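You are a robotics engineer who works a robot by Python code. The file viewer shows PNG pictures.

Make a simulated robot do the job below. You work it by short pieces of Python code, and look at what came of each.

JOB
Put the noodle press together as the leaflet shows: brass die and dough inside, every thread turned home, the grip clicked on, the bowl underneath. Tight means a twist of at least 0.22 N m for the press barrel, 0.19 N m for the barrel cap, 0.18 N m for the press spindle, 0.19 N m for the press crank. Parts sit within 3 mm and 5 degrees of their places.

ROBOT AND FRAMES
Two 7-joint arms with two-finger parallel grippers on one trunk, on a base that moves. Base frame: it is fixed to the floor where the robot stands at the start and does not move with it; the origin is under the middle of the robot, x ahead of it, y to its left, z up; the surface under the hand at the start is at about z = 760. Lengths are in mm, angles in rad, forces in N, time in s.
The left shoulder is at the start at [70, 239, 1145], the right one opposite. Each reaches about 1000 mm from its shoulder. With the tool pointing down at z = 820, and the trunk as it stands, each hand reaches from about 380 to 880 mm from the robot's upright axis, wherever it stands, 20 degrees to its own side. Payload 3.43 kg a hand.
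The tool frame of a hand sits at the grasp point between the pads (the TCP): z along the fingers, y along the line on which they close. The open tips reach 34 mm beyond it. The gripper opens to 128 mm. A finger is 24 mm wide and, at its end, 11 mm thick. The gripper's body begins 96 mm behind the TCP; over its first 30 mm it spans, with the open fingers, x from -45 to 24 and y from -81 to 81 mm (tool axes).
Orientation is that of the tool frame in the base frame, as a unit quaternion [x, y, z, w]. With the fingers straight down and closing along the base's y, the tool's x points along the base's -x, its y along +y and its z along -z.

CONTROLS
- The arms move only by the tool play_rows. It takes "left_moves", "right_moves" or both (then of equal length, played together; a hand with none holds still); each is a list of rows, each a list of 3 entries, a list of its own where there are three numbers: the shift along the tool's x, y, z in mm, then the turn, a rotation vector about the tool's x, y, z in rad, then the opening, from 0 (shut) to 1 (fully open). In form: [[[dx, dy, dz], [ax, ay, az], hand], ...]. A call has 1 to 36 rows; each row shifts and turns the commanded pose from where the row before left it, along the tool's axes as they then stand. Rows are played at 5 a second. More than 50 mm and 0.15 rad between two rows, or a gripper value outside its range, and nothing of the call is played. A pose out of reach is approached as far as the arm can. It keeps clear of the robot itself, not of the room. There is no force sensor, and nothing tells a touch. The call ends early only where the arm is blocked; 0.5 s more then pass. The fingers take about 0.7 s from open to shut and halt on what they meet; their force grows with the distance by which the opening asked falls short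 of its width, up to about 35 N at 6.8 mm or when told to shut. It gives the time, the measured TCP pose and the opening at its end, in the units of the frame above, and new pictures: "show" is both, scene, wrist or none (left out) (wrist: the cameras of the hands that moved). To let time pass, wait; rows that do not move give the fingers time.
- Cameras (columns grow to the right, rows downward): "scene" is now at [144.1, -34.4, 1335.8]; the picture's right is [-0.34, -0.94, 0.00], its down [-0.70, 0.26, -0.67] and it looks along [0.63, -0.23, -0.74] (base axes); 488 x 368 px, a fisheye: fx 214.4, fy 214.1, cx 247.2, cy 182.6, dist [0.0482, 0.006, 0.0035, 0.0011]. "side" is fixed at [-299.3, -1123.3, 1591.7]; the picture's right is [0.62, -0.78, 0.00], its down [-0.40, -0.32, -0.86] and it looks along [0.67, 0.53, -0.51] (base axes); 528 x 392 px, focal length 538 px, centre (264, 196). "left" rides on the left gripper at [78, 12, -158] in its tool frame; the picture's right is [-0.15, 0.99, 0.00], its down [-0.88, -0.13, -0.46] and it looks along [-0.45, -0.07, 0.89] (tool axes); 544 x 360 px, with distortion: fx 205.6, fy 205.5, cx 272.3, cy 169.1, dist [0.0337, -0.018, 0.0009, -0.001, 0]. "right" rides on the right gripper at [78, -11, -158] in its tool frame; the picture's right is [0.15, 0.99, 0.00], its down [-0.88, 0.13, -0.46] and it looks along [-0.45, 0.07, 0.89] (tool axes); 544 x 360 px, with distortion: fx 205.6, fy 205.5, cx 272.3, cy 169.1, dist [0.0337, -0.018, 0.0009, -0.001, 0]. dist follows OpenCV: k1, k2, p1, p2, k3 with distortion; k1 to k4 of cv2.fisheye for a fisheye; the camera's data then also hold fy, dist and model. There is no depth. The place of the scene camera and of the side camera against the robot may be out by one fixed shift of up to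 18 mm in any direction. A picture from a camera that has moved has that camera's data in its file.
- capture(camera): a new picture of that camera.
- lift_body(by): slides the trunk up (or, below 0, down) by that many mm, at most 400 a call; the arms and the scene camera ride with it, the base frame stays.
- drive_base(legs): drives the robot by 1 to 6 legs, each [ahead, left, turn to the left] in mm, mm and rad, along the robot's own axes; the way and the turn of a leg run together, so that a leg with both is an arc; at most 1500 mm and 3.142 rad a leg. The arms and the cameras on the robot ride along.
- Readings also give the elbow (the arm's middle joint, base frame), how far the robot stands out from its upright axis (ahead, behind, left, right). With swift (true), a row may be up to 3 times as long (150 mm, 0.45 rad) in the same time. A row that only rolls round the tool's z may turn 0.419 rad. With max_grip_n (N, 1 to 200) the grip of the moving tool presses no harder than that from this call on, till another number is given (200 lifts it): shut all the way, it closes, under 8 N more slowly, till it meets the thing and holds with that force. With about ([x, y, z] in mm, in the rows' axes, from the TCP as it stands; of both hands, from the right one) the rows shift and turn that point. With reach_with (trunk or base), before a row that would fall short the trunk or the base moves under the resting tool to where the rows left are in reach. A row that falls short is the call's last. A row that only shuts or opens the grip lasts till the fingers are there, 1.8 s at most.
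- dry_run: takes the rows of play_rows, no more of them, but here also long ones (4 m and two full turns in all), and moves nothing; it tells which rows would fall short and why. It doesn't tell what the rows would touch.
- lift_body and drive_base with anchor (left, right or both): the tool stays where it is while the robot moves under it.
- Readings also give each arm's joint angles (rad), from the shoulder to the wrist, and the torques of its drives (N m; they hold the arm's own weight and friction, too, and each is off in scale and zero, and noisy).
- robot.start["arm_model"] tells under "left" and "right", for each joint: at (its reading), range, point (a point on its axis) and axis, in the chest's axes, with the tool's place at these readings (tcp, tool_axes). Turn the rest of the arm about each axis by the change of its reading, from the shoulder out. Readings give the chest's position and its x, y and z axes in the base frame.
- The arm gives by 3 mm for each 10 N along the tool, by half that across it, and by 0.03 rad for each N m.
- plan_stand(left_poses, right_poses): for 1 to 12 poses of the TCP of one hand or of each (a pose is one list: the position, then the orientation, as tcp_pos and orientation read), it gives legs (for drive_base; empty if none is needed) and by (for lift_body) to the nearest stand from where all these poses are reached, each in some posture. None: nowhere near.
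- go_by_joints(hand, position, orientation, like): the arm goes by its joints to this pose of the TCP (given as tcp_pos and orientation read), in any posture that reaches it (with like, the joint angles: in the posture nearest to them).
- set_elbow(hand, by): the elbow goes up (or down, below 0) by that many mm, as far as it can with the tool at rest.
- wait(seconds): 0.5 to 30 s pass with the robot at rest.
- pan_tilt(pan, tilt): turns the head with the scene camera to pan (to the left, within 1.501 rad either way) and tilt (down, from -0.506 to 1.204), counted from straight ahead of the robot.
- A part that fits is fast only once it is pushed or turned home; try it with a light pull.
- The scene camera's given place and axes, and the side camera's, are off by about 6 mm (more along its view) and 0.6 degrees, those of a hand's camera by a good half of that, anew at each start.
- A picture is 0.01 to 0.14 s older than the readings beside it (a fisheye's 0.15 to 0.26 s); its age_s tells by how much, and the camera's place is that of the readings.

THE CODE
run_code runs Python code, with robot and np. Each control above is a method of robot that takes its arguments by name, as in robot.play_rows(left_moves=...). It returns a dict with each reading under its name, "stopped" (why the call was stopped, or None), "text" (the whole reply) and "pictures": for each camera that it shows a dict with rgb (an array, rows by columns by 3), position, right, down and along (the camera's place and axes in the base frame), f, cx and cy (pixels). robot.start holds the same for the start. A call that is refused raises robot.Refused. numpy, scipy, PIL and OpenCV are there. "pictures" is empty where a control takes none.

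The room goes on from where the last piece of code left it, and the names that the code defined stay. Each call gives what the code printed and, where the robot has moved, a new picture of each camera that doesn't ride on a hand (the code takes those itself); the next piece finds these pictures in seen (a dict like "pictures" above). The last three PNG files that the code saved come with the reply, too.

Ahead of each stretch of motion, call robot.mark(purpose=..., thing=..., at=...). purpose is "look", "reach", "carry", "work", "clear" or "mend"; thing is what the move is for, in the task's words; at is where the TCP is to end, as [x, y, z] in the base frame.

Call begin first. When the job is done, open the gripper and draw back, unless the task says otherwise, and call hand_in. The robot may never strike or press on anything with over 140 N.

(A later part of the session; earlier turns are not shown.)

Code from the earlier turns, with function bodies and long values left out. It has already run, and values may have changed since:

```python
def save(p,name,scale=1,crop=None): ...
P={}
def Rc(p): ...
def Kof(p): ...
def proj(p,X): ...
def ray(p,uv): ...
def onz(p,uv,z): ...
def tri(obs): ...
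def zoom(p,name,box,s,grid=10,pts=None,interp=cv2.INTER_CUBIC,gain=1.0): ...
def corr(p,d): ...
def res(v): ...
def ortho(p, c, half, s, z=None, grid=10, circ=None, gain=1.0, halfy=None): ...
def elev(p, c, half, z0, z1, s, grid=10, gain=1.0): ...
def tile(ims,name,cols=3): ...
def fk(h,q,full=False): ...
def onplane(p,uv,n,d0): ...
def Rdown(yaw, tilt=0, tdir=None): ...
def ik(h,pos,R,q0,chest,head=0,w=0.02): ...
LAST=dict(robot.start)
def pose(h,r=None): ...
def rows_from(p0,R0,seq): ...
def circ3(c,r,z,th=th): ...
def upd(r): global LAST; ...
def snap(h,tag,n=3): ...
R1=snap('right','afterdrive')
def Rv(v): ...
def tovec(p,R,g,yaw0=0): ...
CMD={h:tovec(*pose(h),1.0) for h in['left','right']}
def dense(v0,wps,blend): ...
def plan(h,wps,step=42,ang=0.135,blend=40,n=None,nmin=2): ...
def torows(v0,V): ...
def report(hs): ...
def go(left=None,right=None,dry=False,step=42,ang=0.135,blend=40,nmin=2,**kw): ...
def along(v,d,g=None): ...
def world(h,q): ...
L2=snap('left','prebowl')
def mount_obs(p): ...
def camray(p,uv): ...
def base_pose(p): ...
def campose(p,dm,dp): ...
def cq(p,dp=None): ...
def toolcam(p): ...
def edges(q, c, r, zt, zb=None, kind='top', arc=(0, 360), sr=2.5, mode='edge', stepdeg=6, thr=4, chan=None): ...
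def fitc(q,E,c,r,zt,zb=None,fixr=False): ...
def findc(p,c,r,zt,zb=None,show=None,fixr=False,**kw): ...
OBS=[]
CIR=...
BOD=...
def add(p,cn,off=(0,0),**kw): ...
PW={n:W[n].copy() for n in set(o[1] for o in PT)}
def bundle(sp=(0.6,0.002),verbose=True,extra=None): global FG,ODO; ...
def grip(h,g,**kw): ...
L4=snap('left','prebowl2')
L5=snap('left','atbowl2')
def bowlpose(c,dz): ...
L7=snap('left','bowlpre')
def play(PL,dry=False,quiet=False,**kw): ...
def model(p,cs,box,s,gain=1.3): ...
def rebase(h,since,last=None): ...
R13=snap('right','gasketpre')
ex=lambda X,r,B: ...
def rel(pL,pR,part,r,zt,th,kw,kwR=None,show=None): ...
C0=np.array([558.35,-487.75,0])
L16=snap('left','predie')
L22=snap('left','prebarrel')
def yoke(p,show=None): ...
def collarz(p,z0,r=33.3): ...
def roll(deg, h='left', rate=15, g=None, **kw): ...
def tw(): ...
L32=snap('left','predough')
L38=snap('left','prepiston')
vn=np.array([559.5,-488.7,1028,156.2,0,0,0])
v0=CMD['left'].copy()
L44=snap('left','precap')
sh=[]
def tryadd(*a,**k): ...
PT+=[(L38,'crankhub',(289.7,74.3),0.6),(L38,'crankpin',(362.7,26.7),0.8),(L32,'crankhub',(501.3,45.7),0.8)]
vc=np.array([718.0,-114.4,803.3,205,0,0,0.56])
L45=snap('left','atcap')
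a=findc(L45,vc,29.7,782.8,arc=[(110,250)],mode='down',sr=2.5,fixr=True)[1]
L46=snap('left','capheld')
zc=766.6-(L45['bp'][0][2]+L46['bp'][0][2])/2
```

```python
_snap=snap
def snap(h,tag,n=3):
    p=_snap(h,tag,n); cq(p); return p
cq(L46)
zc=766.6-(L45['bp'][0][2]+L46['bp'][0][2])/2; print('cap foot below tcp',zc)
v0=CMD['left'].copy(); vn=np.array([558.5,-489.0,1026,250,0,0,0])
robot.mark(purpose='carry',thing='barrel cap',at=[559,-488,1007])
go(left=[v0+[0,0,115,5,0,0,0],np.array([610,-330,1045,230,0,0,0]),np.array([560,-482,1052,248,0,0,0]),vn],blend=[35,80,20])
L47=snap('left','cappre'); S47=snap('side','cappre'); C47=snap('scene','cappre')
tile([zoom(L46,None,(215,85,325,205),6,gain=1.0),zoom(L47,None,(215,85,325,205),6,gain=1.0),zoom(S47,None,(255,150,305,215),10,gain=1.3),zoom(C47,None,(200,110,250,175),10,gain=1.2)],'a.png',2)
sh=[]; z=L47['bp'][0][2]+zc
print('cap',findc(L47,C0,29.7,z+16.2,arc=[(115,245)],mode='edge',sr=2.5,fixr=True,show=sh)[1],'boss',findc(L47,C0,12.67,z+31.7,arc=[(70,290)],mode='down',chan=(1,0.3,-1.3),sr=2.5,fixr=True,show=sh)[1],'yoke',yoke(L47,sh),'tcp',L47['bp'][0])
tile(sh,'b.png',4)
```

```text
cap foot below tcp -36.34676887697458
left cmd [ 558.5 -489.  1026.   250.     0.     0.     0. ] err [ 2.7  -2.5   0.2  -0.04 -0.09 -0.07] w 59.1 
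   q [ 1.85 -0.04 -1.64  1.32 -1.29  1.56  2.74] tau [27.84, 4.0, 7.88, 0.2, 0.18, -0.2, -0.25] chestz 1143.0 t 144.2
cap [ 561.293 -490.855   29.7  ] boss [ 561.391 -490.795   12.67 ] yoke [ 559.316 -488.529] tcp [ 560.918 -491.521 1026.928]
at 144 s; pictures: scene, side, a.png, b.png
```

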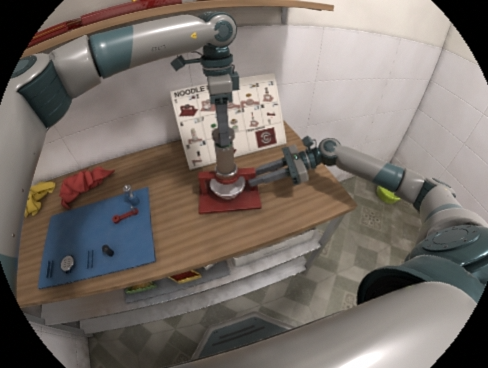

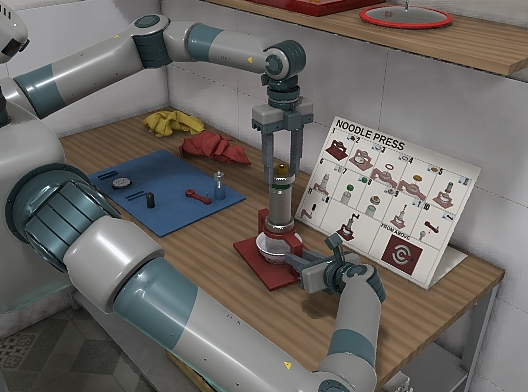

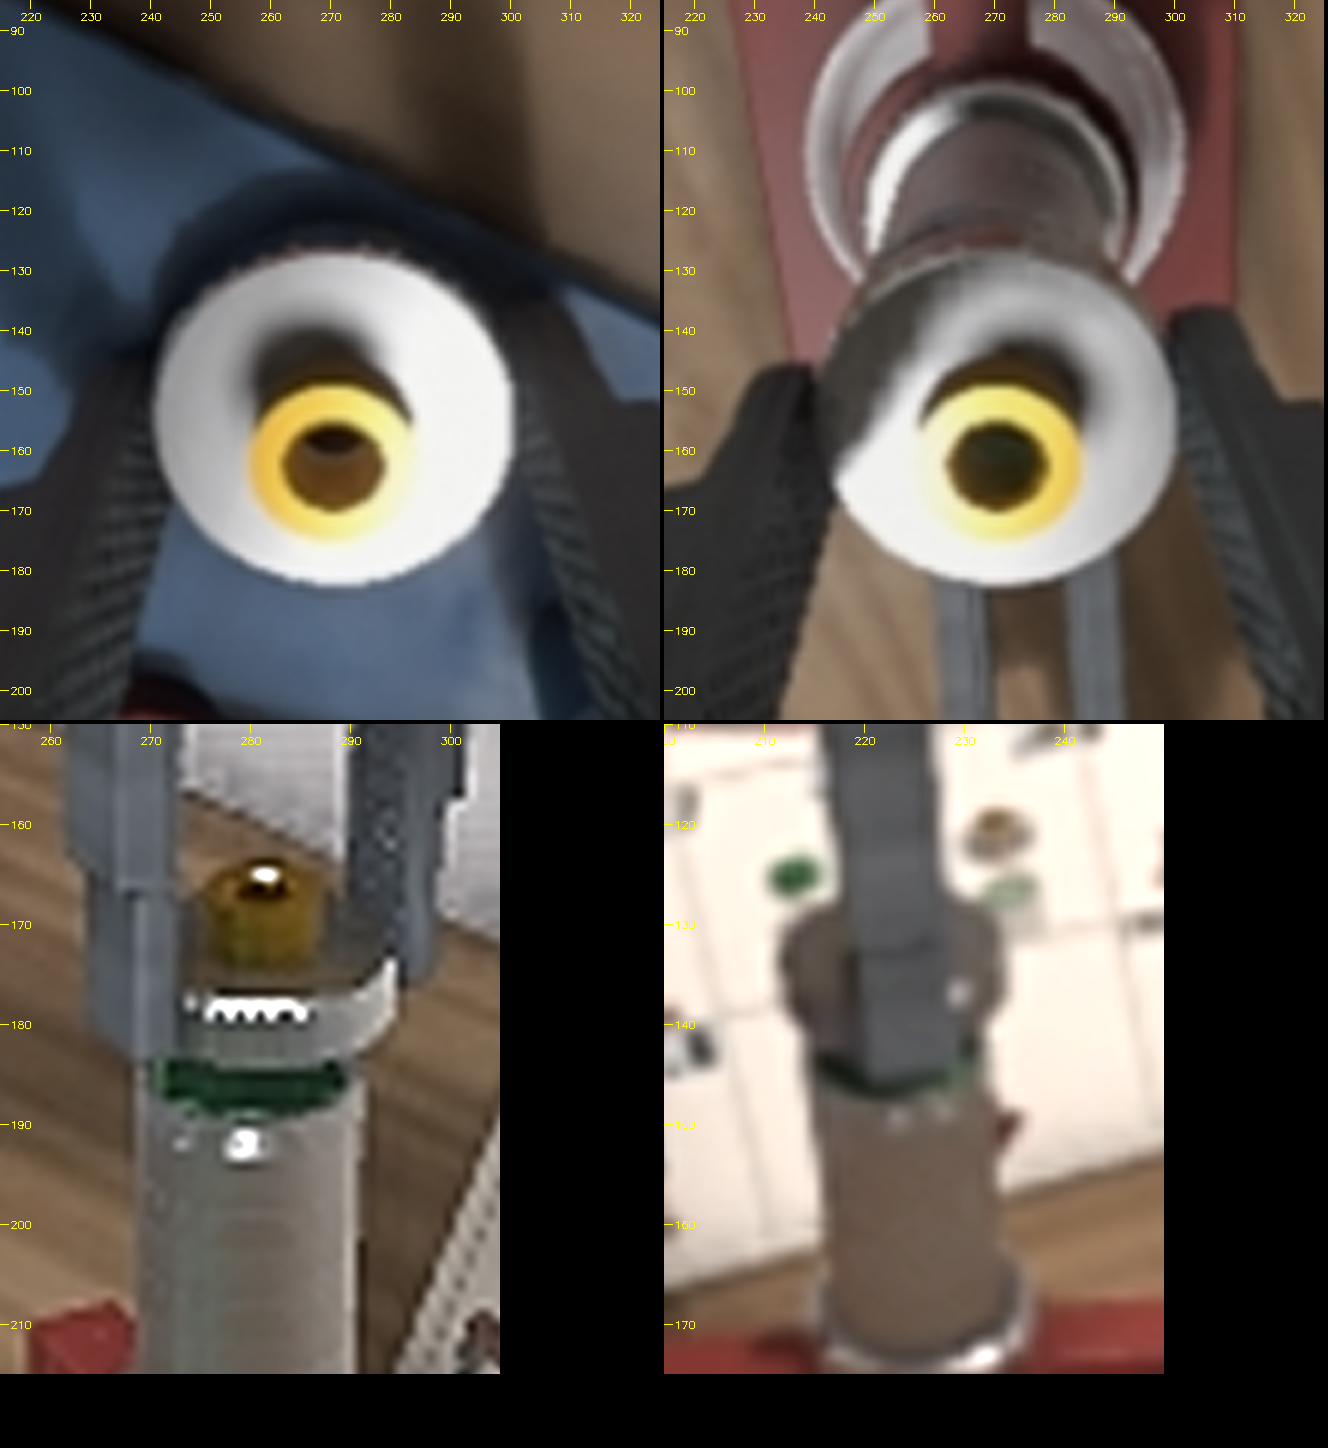

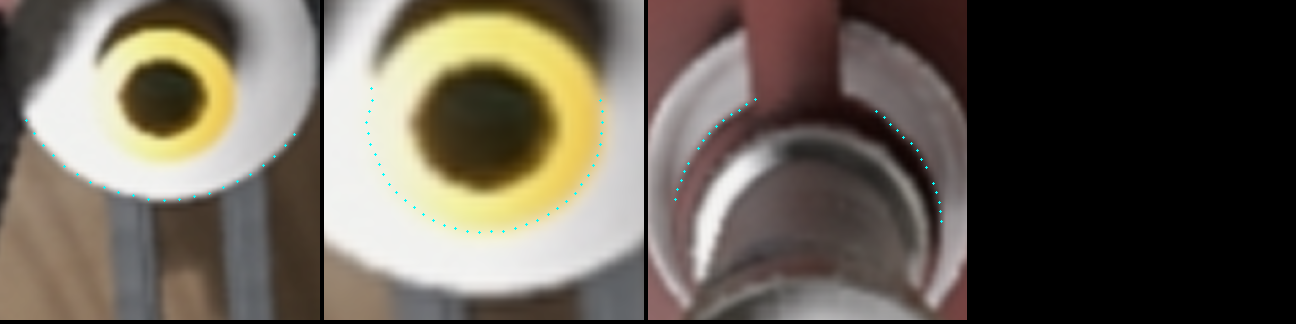

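```python
go(left=[CMD['left']+[-2.2,2.2,-11,0,0,0,0]],step=6)
L48=snap('left','cappre2')
def capm(p):
    z=p['bp'][0][2]+zc
    c=findc(p,C0,29.7,z+16.2,arc=[(115,245)],mode='edge',sr=2.5,fixr=True)[1][:2]; b=findc(p,C0,12.67,z+31.7,arc=[(70,290)],mode='down',chan=(1,0.3,-1.3),sr=2.5,fixr=True)[1][:2]
    print('cap',c,'boss',b,'yoke',yoke(p),'tcp',p['bp'][0],'foot',z); return (c+b)/2
c=capm(L48)
zoom(L48,'a.png',(215,85,325,205),7,pts=proj(cq(L48),np.vstack([circ3([558.65,-488.4],25.7,976),circ3([558.65,-488.4],33.3,880),circ3([558.65,-488.4],25.5,882)])))
```

```text
left cmd [ 556.3 -486.8 1015.   250.     0.     0.     0. ] err [ 2.   -0.9   0.2  -0.04 -0.03 -0.16] w 59.1 
   q [ 1.83 -0.03 -1.64  1.35 -1.3   1.55  2.76] tau [27.51, 2.58, 8.17, -0.26, 0.09, -0.33, -0.25] chestz 1143.0 t 145.4
cap [ 558.214 -486.867] boss [ 558.392 -486.755] yoke [ 558.311 -488.049] tcp [ 557.837 -487.491 1015.893] foot 979.5461943585805
at 145 s; pictures: scene, side, a.png
```

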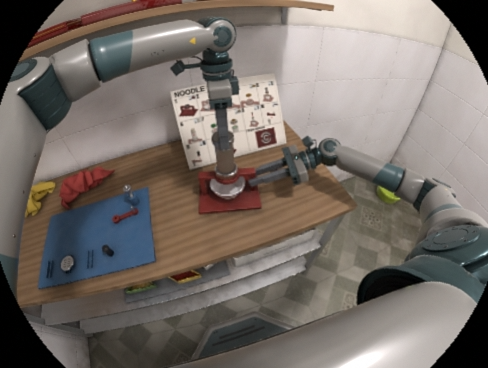

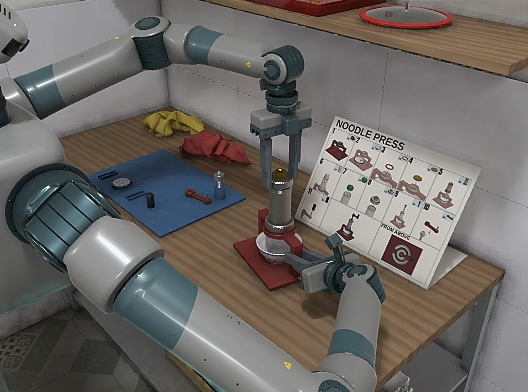

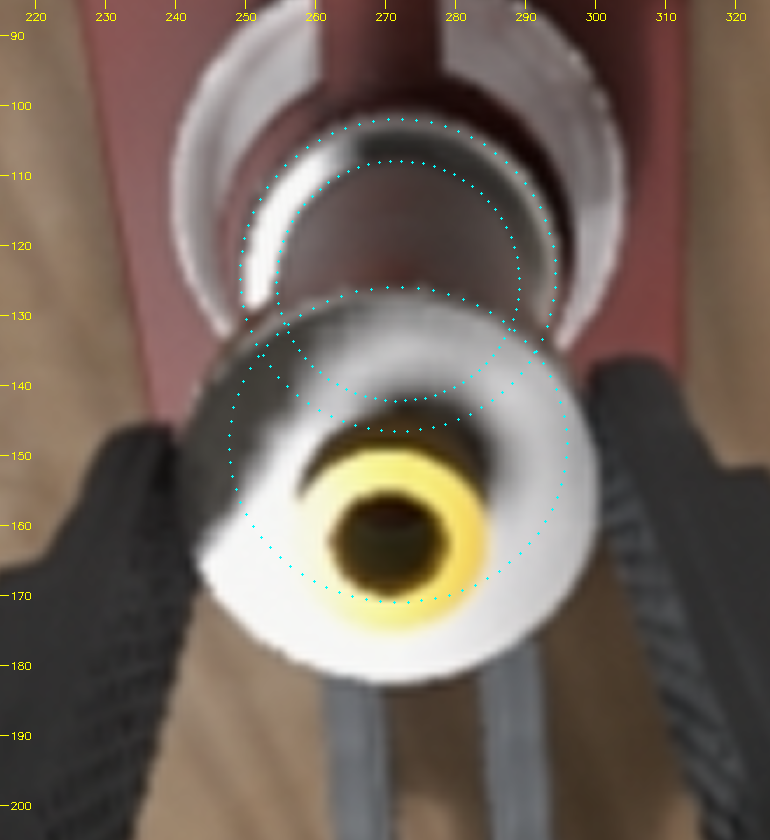

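```python
v1=CMD['left']+[0.2,-1.3,-2,0,0,0,0]; v2=v1.copy(); v2[2]=1004.3
go(left=[v1,v2],step=4,blend=1)
L49=snap('left','capon'); S49=snap('side','capon'); C49=snap('scene','capon')
c=capm(L49)
tile([zoom(L49,None,(215,85,325,205),6),zoom(S49,None,(255,150,305,215),10,gain=1.3),zoom(C49,None,(200,110,250,175),10,gain=1.2)],'a.png',3)
```

```text
left cmd [ 556.5 -488.1 1004.3  250.     0.     0.     0. ] err [ 1.7  -1.    0.3   0.05  0.07 -0.09] w 59.1 
   q [ 1.82 -0.03 -1.66  1.35 -1.31  1.53  2.76] tau [25.89, 0.06, 7.53, 0.74, 0.95, 0.07, -0.31] chestz 1143.0 t 146.6
cap [ 559.232 -488.016] boss [ 559.365 -488.153] yoke [ 558.414 -488.   ] tcp [ 558.708 -488.89  1005.48 ] foot 969.1330524471067
at 147 s; pictures: scene, side, a.png
```

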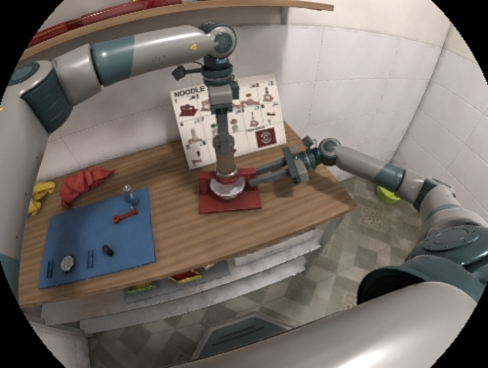

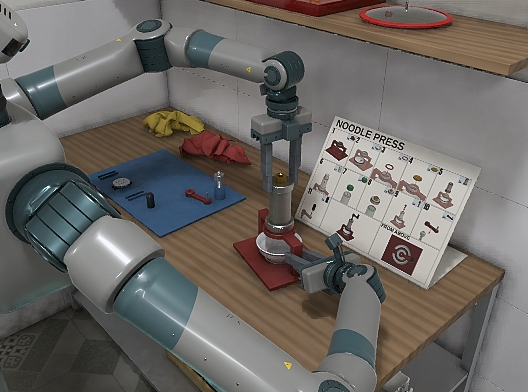

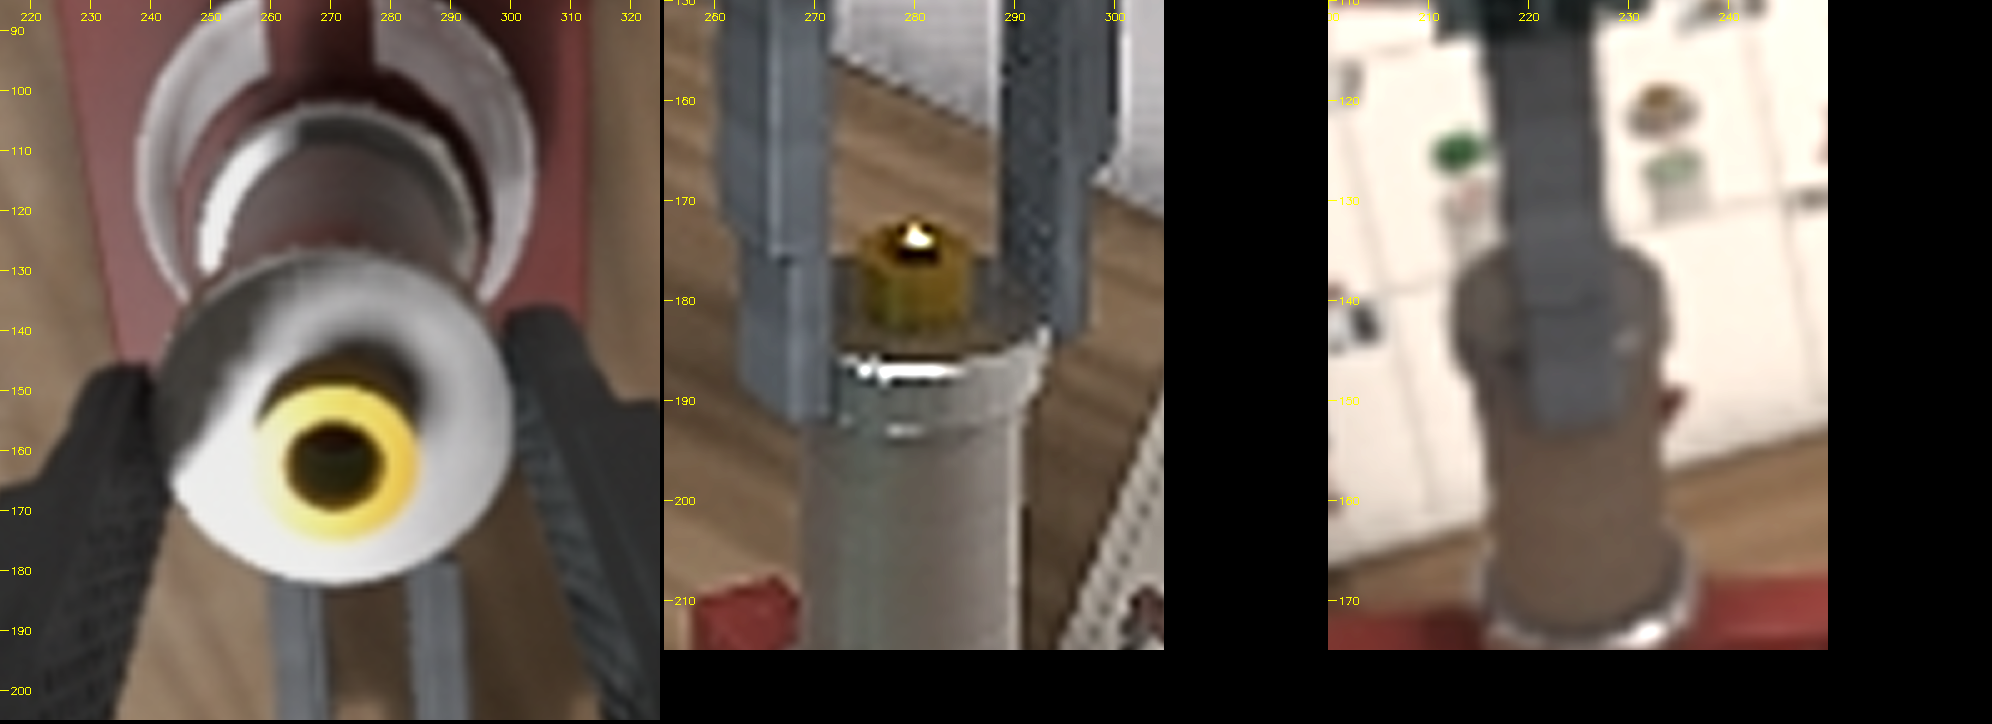

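```python
go(left=[CMD['left']+[0,0,-2.5,0,0,0,0]],step=4)
L50=snap('left','capon2'); c=capm(L50)
```

```text
left cmd [ 556.5 -488.1 1001.8  250.     0.     0.     0. ] err [ 1.7  -0.9   2.8   0.05  0.04 -0.25] w 59.1 
   q [ 1.82 -0.03 -1.65  1.35 -1.31  1.53  2.76] tau [23.07, 1.7, 6.58, 1.17, 0.8, 0.37, -0.5] chestz 1143.1 t 147.3
cap [ 559.199 -488.042] boss [ 559.308 -488.155] yoke [ 558.385 -488.093] tcp [ 558.674 -488.857 1005.512] foot 969.16517347459
at 147 s; pictures: scene, side
```

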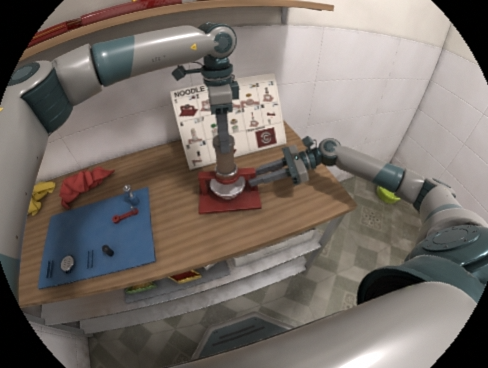

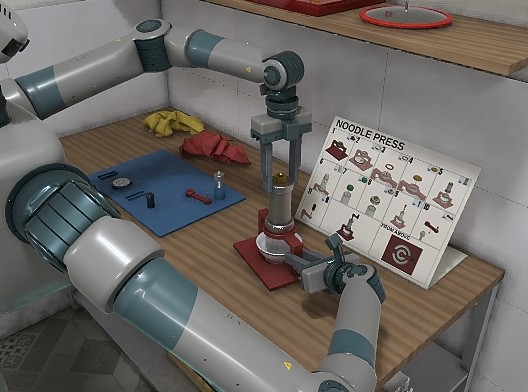

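```python
def roll(deg,h='left',rate=15,g=None,about=None,**kw):
    n=max(1,int(np.ceil(abs(deg)/rate))); w=np.ones(n+(1 if n>=4 else 0))
    if n>=4: w[0]=0.55; w[-1]=0.45
    v0=CMD[h].copy(); v=v0.copy(); v[3]+=deg
    if g is not None: v[6]=g
    if about is not None: kw['about']=list(map(float,about)); v[:3]+=(Rv(v0)-Rv(v))@np.array(about,float)
    rows=[[[0,0,0],[0,0,float(np.radians(-deg*x/w.sum()))],float(v[6])] for x in w]
    t=robot.dry_run(**{h+'_moves':rows})['text']
    if 'every row is in reach' not in t: raise RuntimeError(t)
    r=robot.play_rows(**{h+'_moves':rows},**kw); upd(r); CMD[h]=v; report([h])
    if r['stopped'] or 'short' in r['text']: print(r['text']); raise RuntimeError('ended early')
robot.mark(purpose='work',thing='barrel cap',at=[559,-488,1002])
for d in [-200,-122]:
    roll(d,about=[0.95,0,0]); L51=snap('left','capturn',1); print('twist,lag',np.round(tw(),2)); capm(L51)
    if tw()[0]>0.3: break
S51=snap('side','capturn')
tile([zoom(L51,None,(215,85,325,205),6),zoom(S51,None,(255,150,305,215),10,gain=1.3)],'a.png',3)
```

```text
left cmd [ 557.44 -486.48 1001.8    50.      0.      0.      0.  ] err [ 2.06 -2.92  2.1   0.16  0.1  -0.21] w 58.8 
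   q [ 1.7  -0.02 -1.48  1.36 -1.47  1.67 -0.7 ] tau [26.27, 0.8, 8.26, 1.55, 0.88, 0.55, -0.47] chestz 1143.0 t 150.9
twist,lag [0.15 0.16]
cap [ 557.275 -489.415] boss [ 558.409 -489.45 ] yoke [ 558.864 -489.746] tcp [ 559.134 -488.626 1003.979] foot 967.6325029332717
left cmd [ 557.12 -488.11 1001.8   -72.      0.      0.      0.  ] err [ 2.38 -1.29  1.    0.39  0.21 -0.29] w 58.8 
   q [ 1.67 -0.03 -1.44  1.36 -1.51  1.71 -2.82] tau [27.22, -0.85, 8.85, 2.09, 1.06, 0.2, -0.46] chestz 1142.9 t 153.4
twist,lag [0.14 0.39]
cap [ 559.096 -487.983] boss [ 559.178 -487.778] yoke [ 558.762 -488.316] tcp [ 559.194 -488.549 1003.222] foot 966.8753772996209
at 153 s; pictures: scene, side, a.png
```

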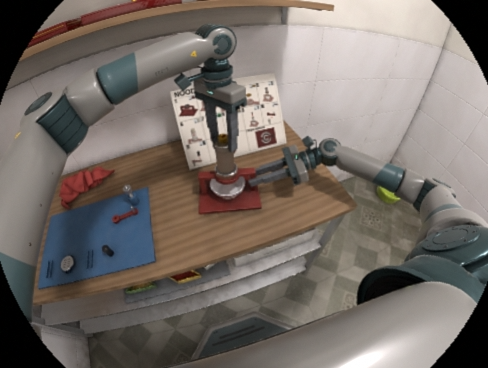

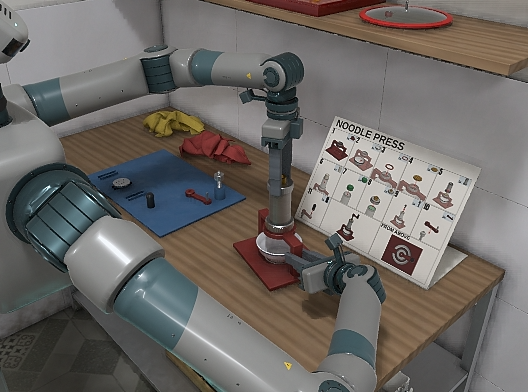

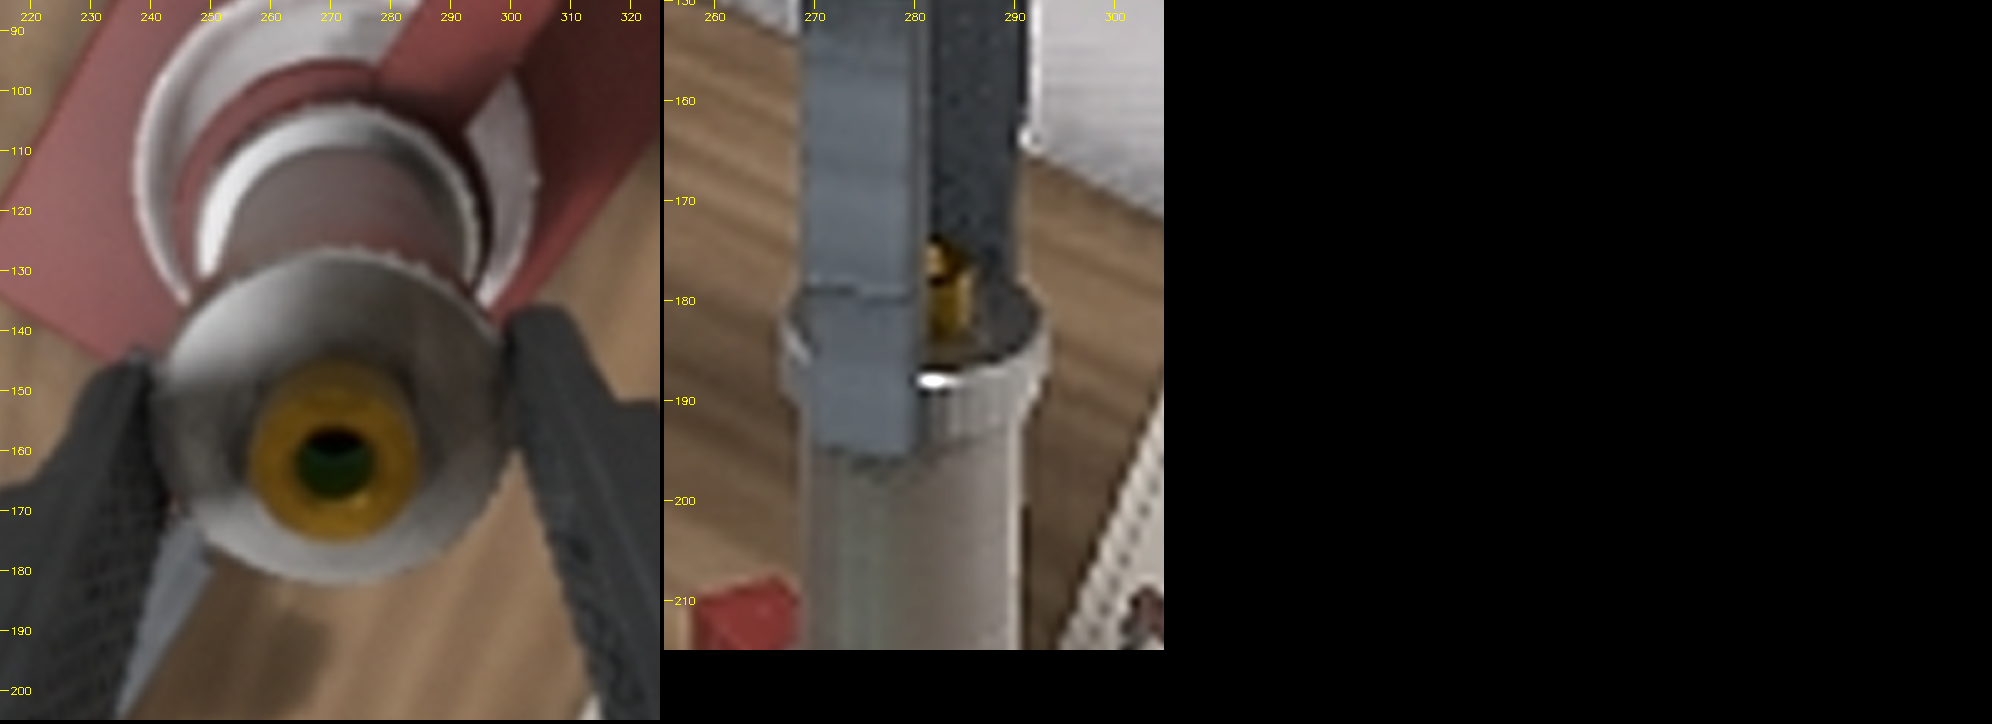

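```python
def bossfit(p,z,show=None):
    return findc(p,C0,12.67,z,arc=[(70,290)],mode='down',chan=(1,0.3,-1.3),sr=2.5,fixr=True,show=show)[1][:2]
grip('left',0.57)
roll(322,rate=22)
L52=snap('left','capregrip')
b=bossfit(L52,966.9+31.7); off=b-L52['bp'][0][:2]; print('boss - tcp',off,L52['bp'][0])
v=CMD['left'].copy()
if np.linalg.norm(off)>0.5: v[:2]+=0.8*off
v[2]-=0.8; v[6]=0
play({'left':np.array([v]*5)},max_grip_n=15)
for d in [-200,-122]:
    roll(d); L53=snap('left','capturn2',1); print('twist,lag',np.round(tw(),2),L53['bp'][0])
    if tw()[0]>0.3: break
S53=snap('side','capturn2')
tile([zoom(L53,None,(215,85,325,205),6),zoom(S53,None,(255,150,305,215),10,gain=1.3)],'a.png',3)
```

```text
left cmd [ 557.12 -488.11 1001.8   -72.      0.      0.      0.57] err [ 0.18 -0.99 -0.1  -0.18  0.19 -0.14] w 72.9 
   q [ 1.66 -0.03 -1.44  1.36 -1.51  1.71 -2.82] tau [27.05, -0.15, 7.94, 1.23, 0.2, -0.19, -0.45] chestz 1143.0 t 154.0
left cmd [ 557.12 -488.11 1001.8   250.      0.      0.      0.57] err [ 0.88 -0.79 -0.7   0.05  0.06  0.32] w 72.9 
   q [ 1.81 -0.03 -1.65  1.35 -1.32  1.54  2.77] tau [26.79, 1.88, 7.77, -0.24, 0.13, -0.1, -0.31] chestz 1143.0 t 157.8
boss - tcp [1.437 0.221] [ 558.137 -488.658 1001.962]
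left cmd [ 558.27 -487.93 1001.    250.      0.      0.      0.  ] err [ 0.13 -0.57  0.8  -0.04  0.06  0.32] w 59.5 
   q [ 1.81 -0.03 -1.65  1.35 -1.32  1.54  2.76] tau [26.23, 1.93, 7.27, -0.46, 0.42, 0.28, -0.45] chestz 1143.0 t 159.2
left cmd [ 558.27 -487.93 1001.     50.      0.      0.      0.  ] err [-0.07 -0.47 -1.9  -0.1  -0.1  -0.05] w 59.5 
   q [ 1.7  -0.03 -1.48  1.36 -1.47  1.67 -0.7 ] tau [29.99, 3.04, 10.02, 0.98, 0.0, 0.34, -0.36] chestz 1142.9 t 162.7
twist,lag [ 0.04 -0.1 ] [ 558.513 -487.853  999.711]
left cmd [ 558.27 -487.93 1001.    -72.      0.      0.      0.  ] err [ 0.43 -0.67 -2.1  -0.18  0.    0.  ] w 59.5 
   q [ 1.66 -0.03 -1.44  1.36 -1.51  1.71 -2.83] tau [31.65, 1.78, 11.22, 2.07, 0.08, 0.23, -0.49] chestz 1144.2 t 165.3
twist,lag [ 0.17 -0.18] [ 558.724 -489.344  999.126]
at 165 s; pictures: scene, side, a.png
```

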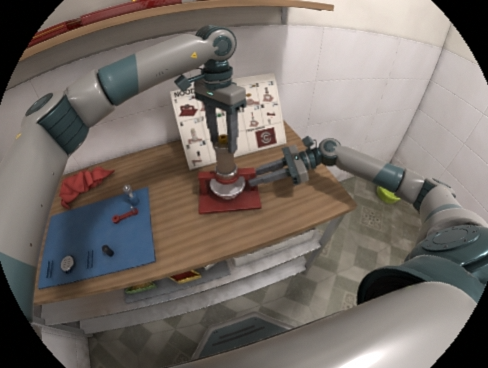

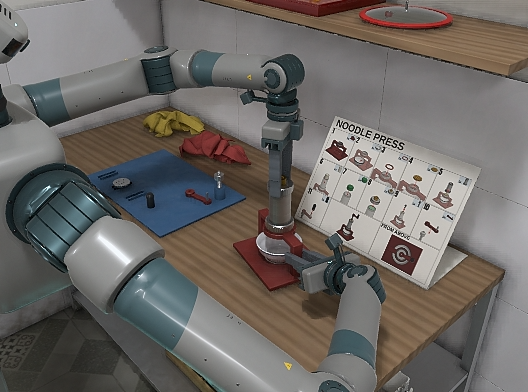

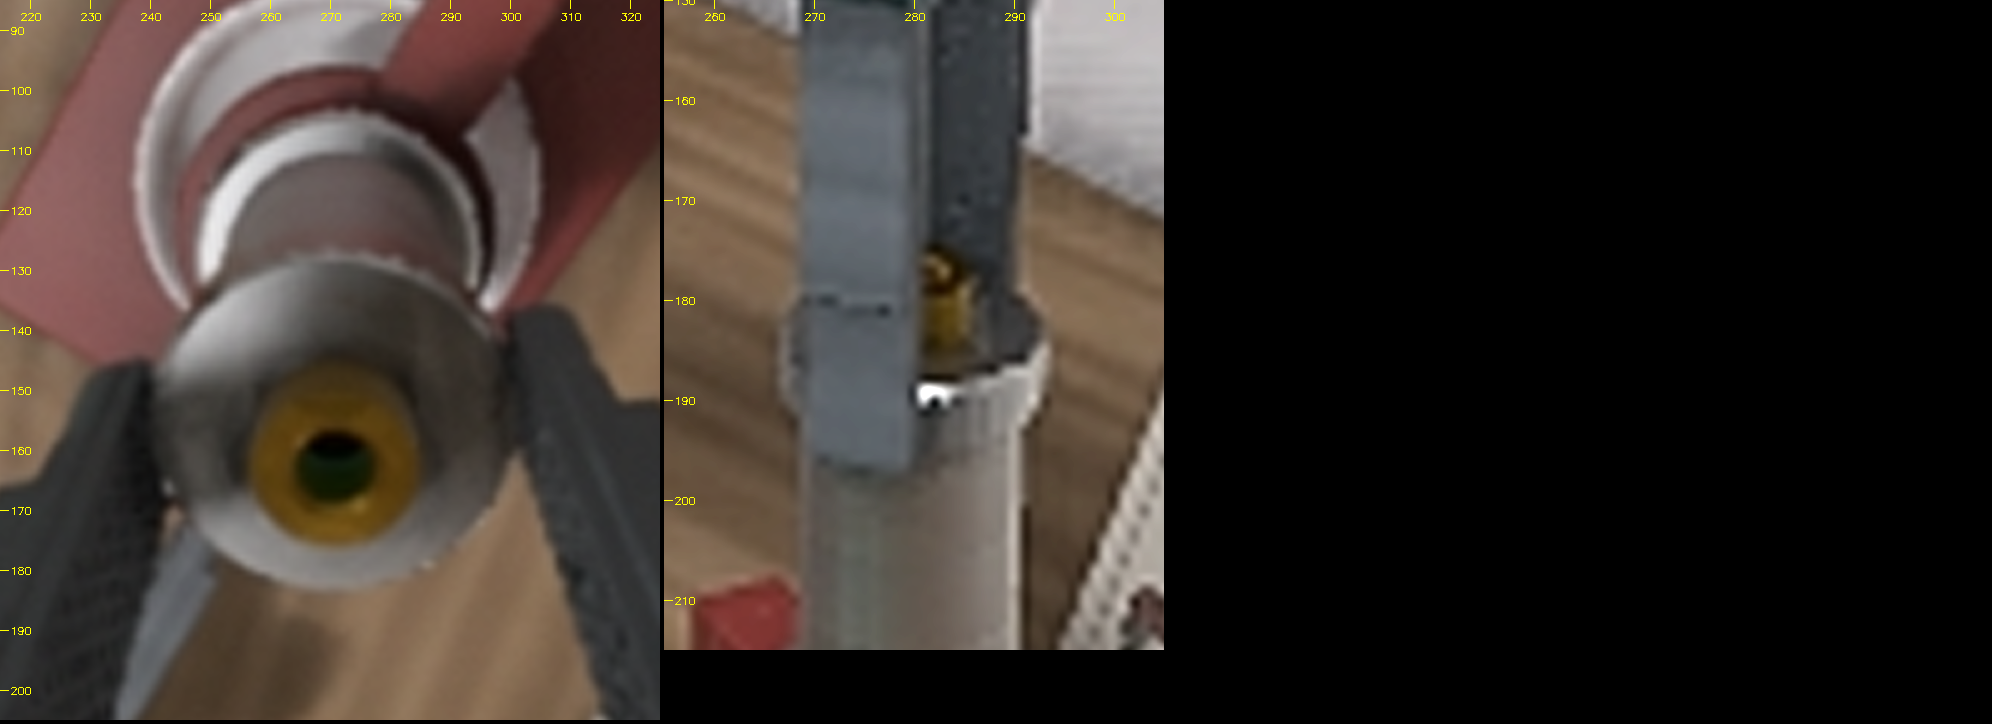

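```python
grip('left',0.57)
roll(322,rate=22)
v=CMD['left'].copy(); v[2]-=2; v[6]=0
play({'left':np.array([v]*5)},max_grip_n=15)
for d in [-60,-30,-45,-45,-45,-45,-45]:
    roll(d); L54=snap('left','capturn3',1); print('twist,lag',np.round(tw(),2),L54['bp'][0])
    if tw()[0]>0.3: break
S54=snap('side','capturn3'); R54=snap('right','capturn3'); print(collarz(R54,864))
tile([zoom(L54,None,(215,85,325,205),6),zoom(S54,None,(255,150,305,215),10,gain=1.3)],'a.png',3)
```

```text
left cmd [ 558.27 -487.93 1001.    -72.      0.      0.      0.57] err [ 0.23 -0.07  0.   -0.18 -0.03  0.16] w 73.5 
   q [ 1.66 -0.03 -1.44  1.35 -1.51  1.72 -2.83] tau [26.83, 0.23, 8.13, 0.83, 0.2, -0.04, -0.4] chestz 1143.7 t 166.0
left cmd [ 558.27 -487.93 1001.    250.      0.      0.      0.57] err [ 1.73 -0.07  1.1   0.05  0.19  0.13] w 73.5 
   q [ 1.81 -0.03 -1.65  1.35 -1.33  1.54  2.76] tau [27.33, 2.79, 8.05, 0.11, 0.19, -0.41, -0.29] chestz 1143.6 t 169.7
left cmd [ 558.27 -487.93  999.    250.      0.      0.      0.  ] err [ 0.33  0.03  0.3   0.05 -0.01  0.41] w 59.4 
   q [ 1.8  -0.03 -1.65  1.35 -1.33  1.54  2.76] tau [27.15, 0.55, 7.91, -0.91, -0.03, -0.85, -0.45] chestz 1143.6 t 170.9
left cmd [ 558.27 -487.93  999.    190.      0.      0.      0.  ] err [ 2.63  0.23 -0.1   0.21  0.22  0.13] w 59.4 
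   q [ 1.76 -0.02 -1.59  1.36 -1.39  1.59  1.73] tau [26.27, 0.16, 8.12, 1.15, 1.05, 0.08, -0.5] chestz 1143.6 t 172.4
twist,lag [0.18 0.21] [ 560.114 -488.01   999.137]
left cmd [ 558.27 -487.93  999.    160.      0.      0.      0.  ] err [-0.07 -1.67 -1.    0.42 -0.11  0.02] w 59.5 
   q [ 1.74 -0.03 -1.56  1.35 -1.41  1.61  1.22] tau [28.1, 1.65, 7.96, 1.12, 0.11, 0.02, -0.51] chestz 1143.6 t 173.3
twist,lag [0.19 0.42] [ 557.55  -489.677  998.278]
left cmd [ 558.27 -487.93  999.    115.      0.      0.      0.  ] err [ 1.23  1.83  0.3   0.73 -0.04  0.16] w 59.5 
   q [ 1.72 -0.02 -1.52  1.36 -1.44  1.64  0.44] tau [26.23, 1.26, 8.16, 0.54, -0.04, -0.35, -0.61] chestz 1143.6 t 174.7
twist,lag [0.29 0.73] [ 559.033 -486.608  999.804]
left cmd [ 558.27 -487.93  999.     70.      0.      0.      0.  ] err [1.83 0.73 1.4  0.46 0.12 0.23] w 59.5 
   q [ 1.7  -0.03 -1.5   1.35 -1.46  1.67 -0.35] tau [26.24, 0.63, 8.05, 1.69, 0.22, -0.18, -0.6] chestz 1143.6 t 175.9
twist,lag [0.28 0.46] [ 559.781 -487.14  1000.38 ]
left cmd [ 558.27 -487.93  999.     25.      0.      0.      0.  ] err [2.13 0.63 1.3  0.43 0.22 0.05] w 59.5 
   q [ 1.69 -0.03 -1.48  1.35 -1.48  1.68 -1.13] tau [25.58, 0.14, 8.31, 1.23, 0.42, 0.05, -0.64] chestz 1143.6 t 177.1
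twist,lag [0.32 0.43] [ 559.834 -488.185  999.962]
(np.float64(864.12), np.float64(0.14), 25)
at 177 s; pictures: scene, side, a.png
```

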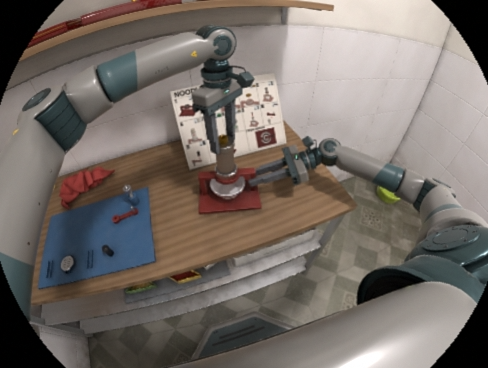

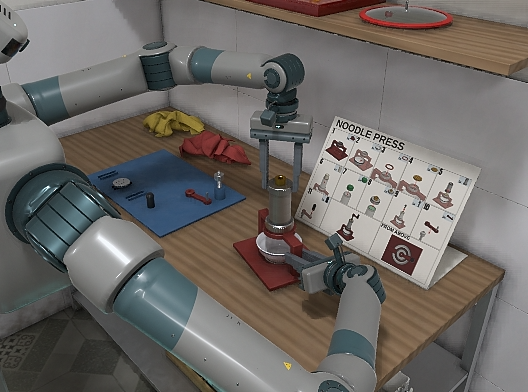

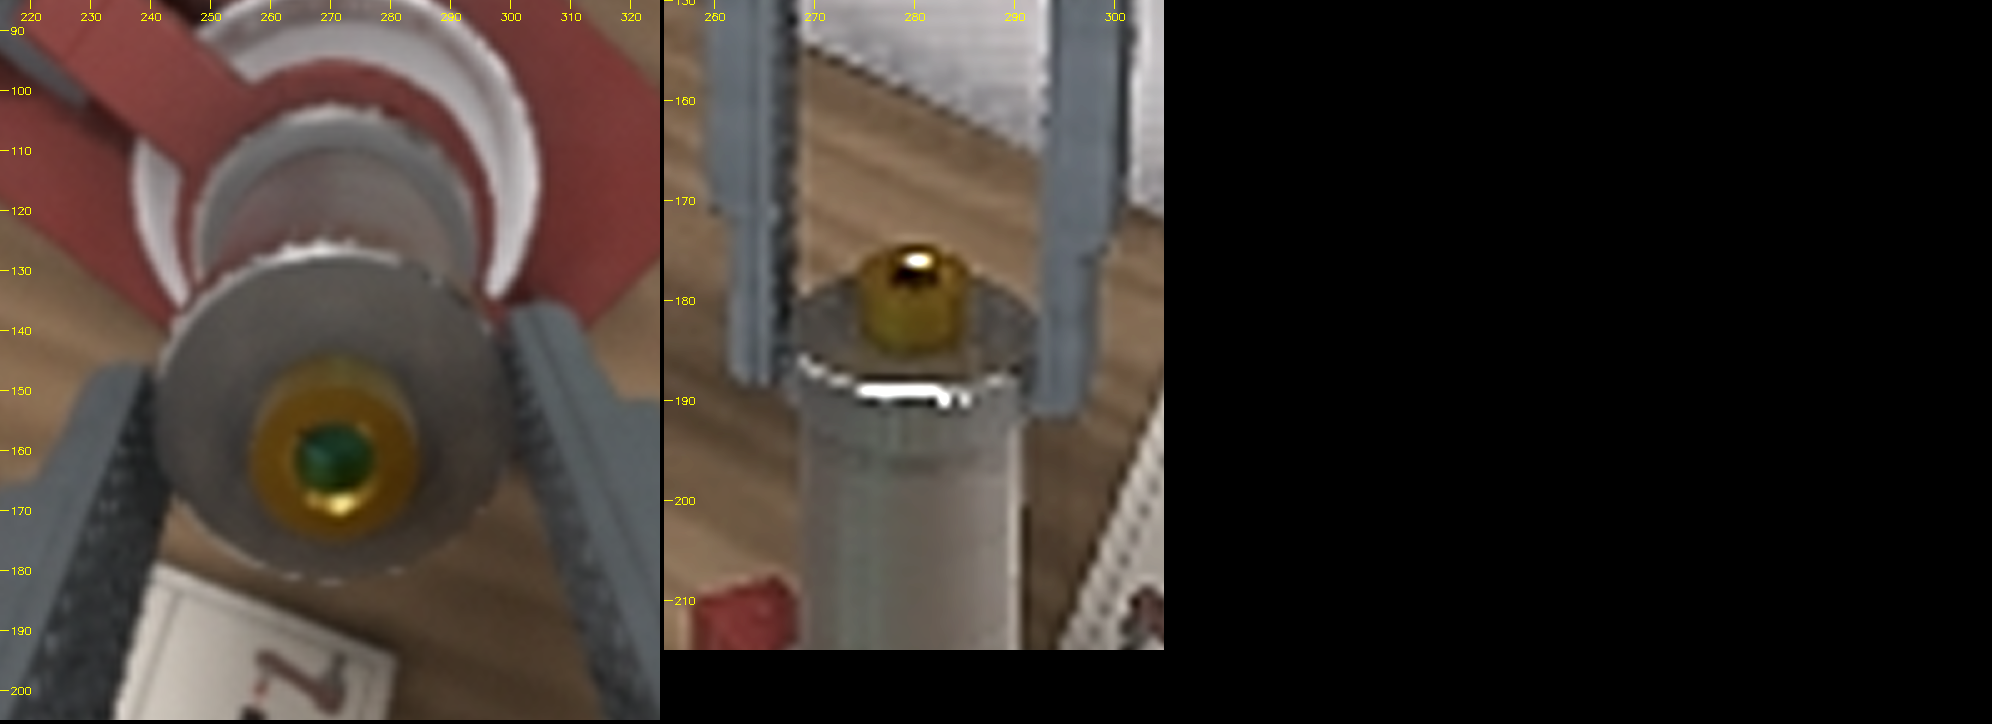

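```python
grip('left',0,max_grip_n=24)
roll(-12,rate=6); print('twist,lag',np.round(tw(),2))
R55=snap('right','capsnug'); print(collarz(R55,864),LAST['right_joint torques'])
```

```text
left cmd [ 558.27 -487.93  999.     25.      0.      0.      0.  ] err [2.13 0.73 1.3  0.43 0.22 0.05] w 59.4 
   q [ 1.69 -0.03 -1.48  1.36 -1.48  1.68 -1.13] tau [26.53, 1.36, 8.19, 1.08, 0.49, 0.19, -0.66] chestz 1143.6 t 177.6
left cmd [ 558.27 -487.93  999.     13.      0.      0.      0.  ] err [ 1.23 -0.37 -0.3   1.25  0.23  0.03] w 59.2 
   q [ 1.68 -0.03 -1.47  1.35 -1.49  1.69 -1.33] tau [26.62, -0.62, 8.02, 1.22, 0.35, -0.29, -1.1] chestz 1143.6 t 178.7
twist,lag [0.78 1.25]
(np.float64(864.11), np.float64(0.12), 25) [14.82, 14.09, 8.27, 2.41, 0.78, 0.21, -0.08]
at 179 s; pictures: scene, side
```

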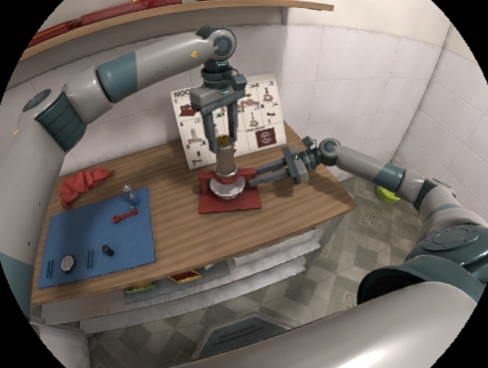

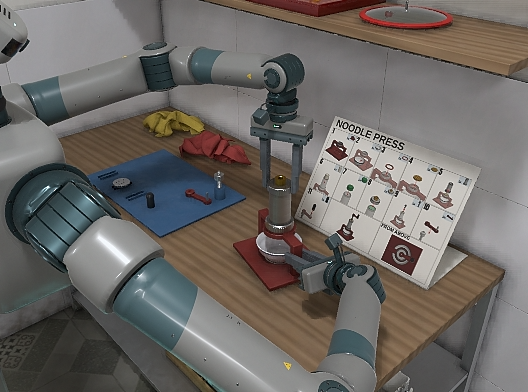

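```python
robot.mark(purpose='clear',thing='barrel cap',at=[559,-488,1050])
grip('left',0.57)
L56=snap('left','capfree'); S56=snap('side','capfree'); C56=snap('scene','capfree'); sh=[]
for z in [994,995.5,997]: print(z,findc(L56,C0,12.67,z,arc=[(70,290)],mode='down',chan=(1,0.3,-1.3),sr=2.5,show=sh)[1],'cap',findc(L56,C0,29.7,z-15.5,arc=[(115,245)],mode='edge',sr=2)[1])
print(yoke(L56),L56['bp'][0])
sp_=PW['spintop']
tile([elev(cq(p),sp_,30,755,870,6,gain=1.4) for p in [R55,R13,S56,C56]]+[elev(cq(p),sp_,30,755,870,6,gain=1.4) for p in [R1,L7,L44,P['left']]],'a.png',4)
```

```text
left cmd [ 558.27 -487.93  999.     13.      0.      0.      0.57] err [ 0.93  0.03 -0.5   0.33 -0.01  0.11] w 73.0 
   q [ 1.68 -0.03 -1.47  1.35 -1.49  1.69 -1.34] tau [26.52, 0.11, 8.66, 1.07, 0.14, -0.2, -0.33] chestz 1143.6 t 179.3
994 [ 558.223 -488.075   12.701] cap [ 563.03  -488.1     26.445]
995.5 [ 557.509 -488.128   12.598] cap [ 562.421 -488.311   26.129]
997 [ 556.8   -488.174   12.481] cap [ 559.362 -487.184   27.823]
[ 558.362 -488.463] [ 559.105 -487.628  999.071]
at 179 s; pictures: scene, side, a.png
```

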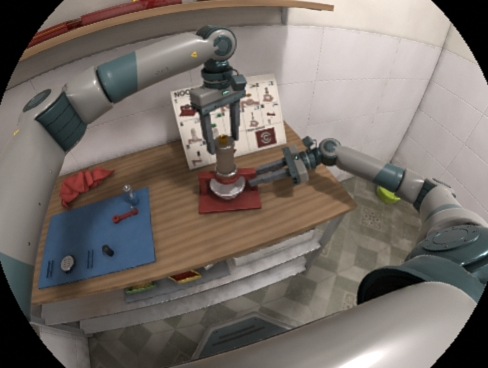

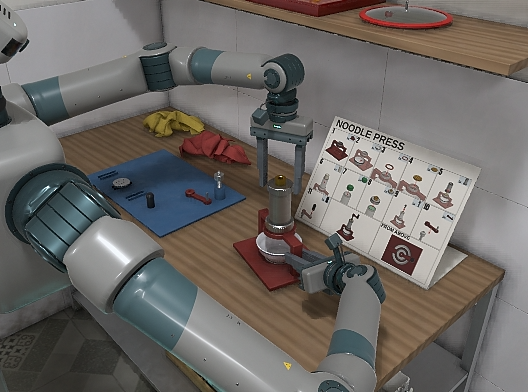

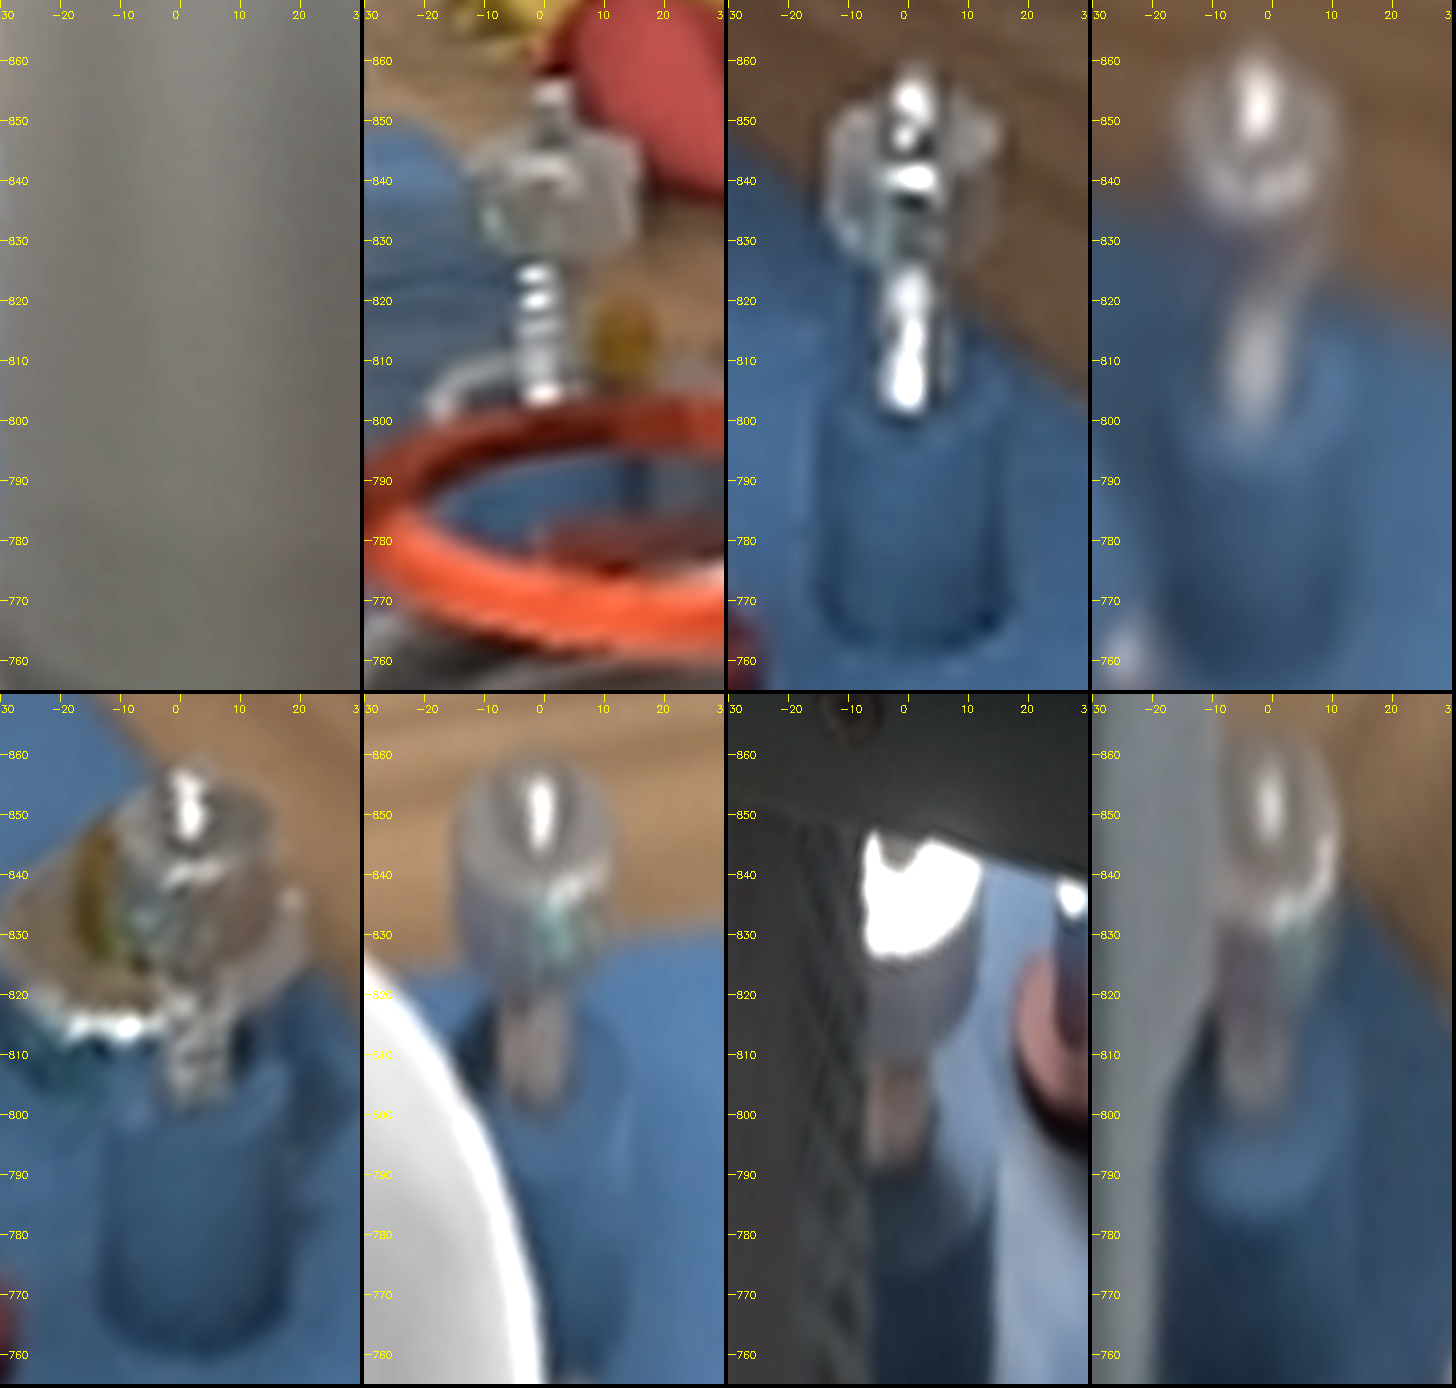

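```python
v0=CMD['left'].copy(); vs=np.array([679.5,-179.8,908,130,0,0,0.36])
robot.mark(purpose='reach',thing='press spindle',at=[680,-180,858])
go(left=[v0+[0,0,55,4,0,0,0],np.array([620,-330,1040,70,0,0,0.45]),np.array([676,-186,965,122,0,0,0.36]),vs],blend=[20,60,40])
L57=snap('left','prespindle'); save(L57,'a.png',2); zoom(L57,'b.png',(230,90,320,180),11,gain=1.3)
```

```text
left cmd [ 679.5  -179.8   908.    130.      0.      0.      0.36] err [0.8  0.4  0.5  0.1  0.05 0.1 ] w 47.3 
   q [ 1.58  0.61 -1.58  1.6  -1.57  1.56  0.29] tau [25.64, -0.34, 8.71, 1.26, 0.21, -0.32, -0.26] chestz 1145.0 t 183.5
at 184 s; pictures: scene, side, a.png, b.png
```

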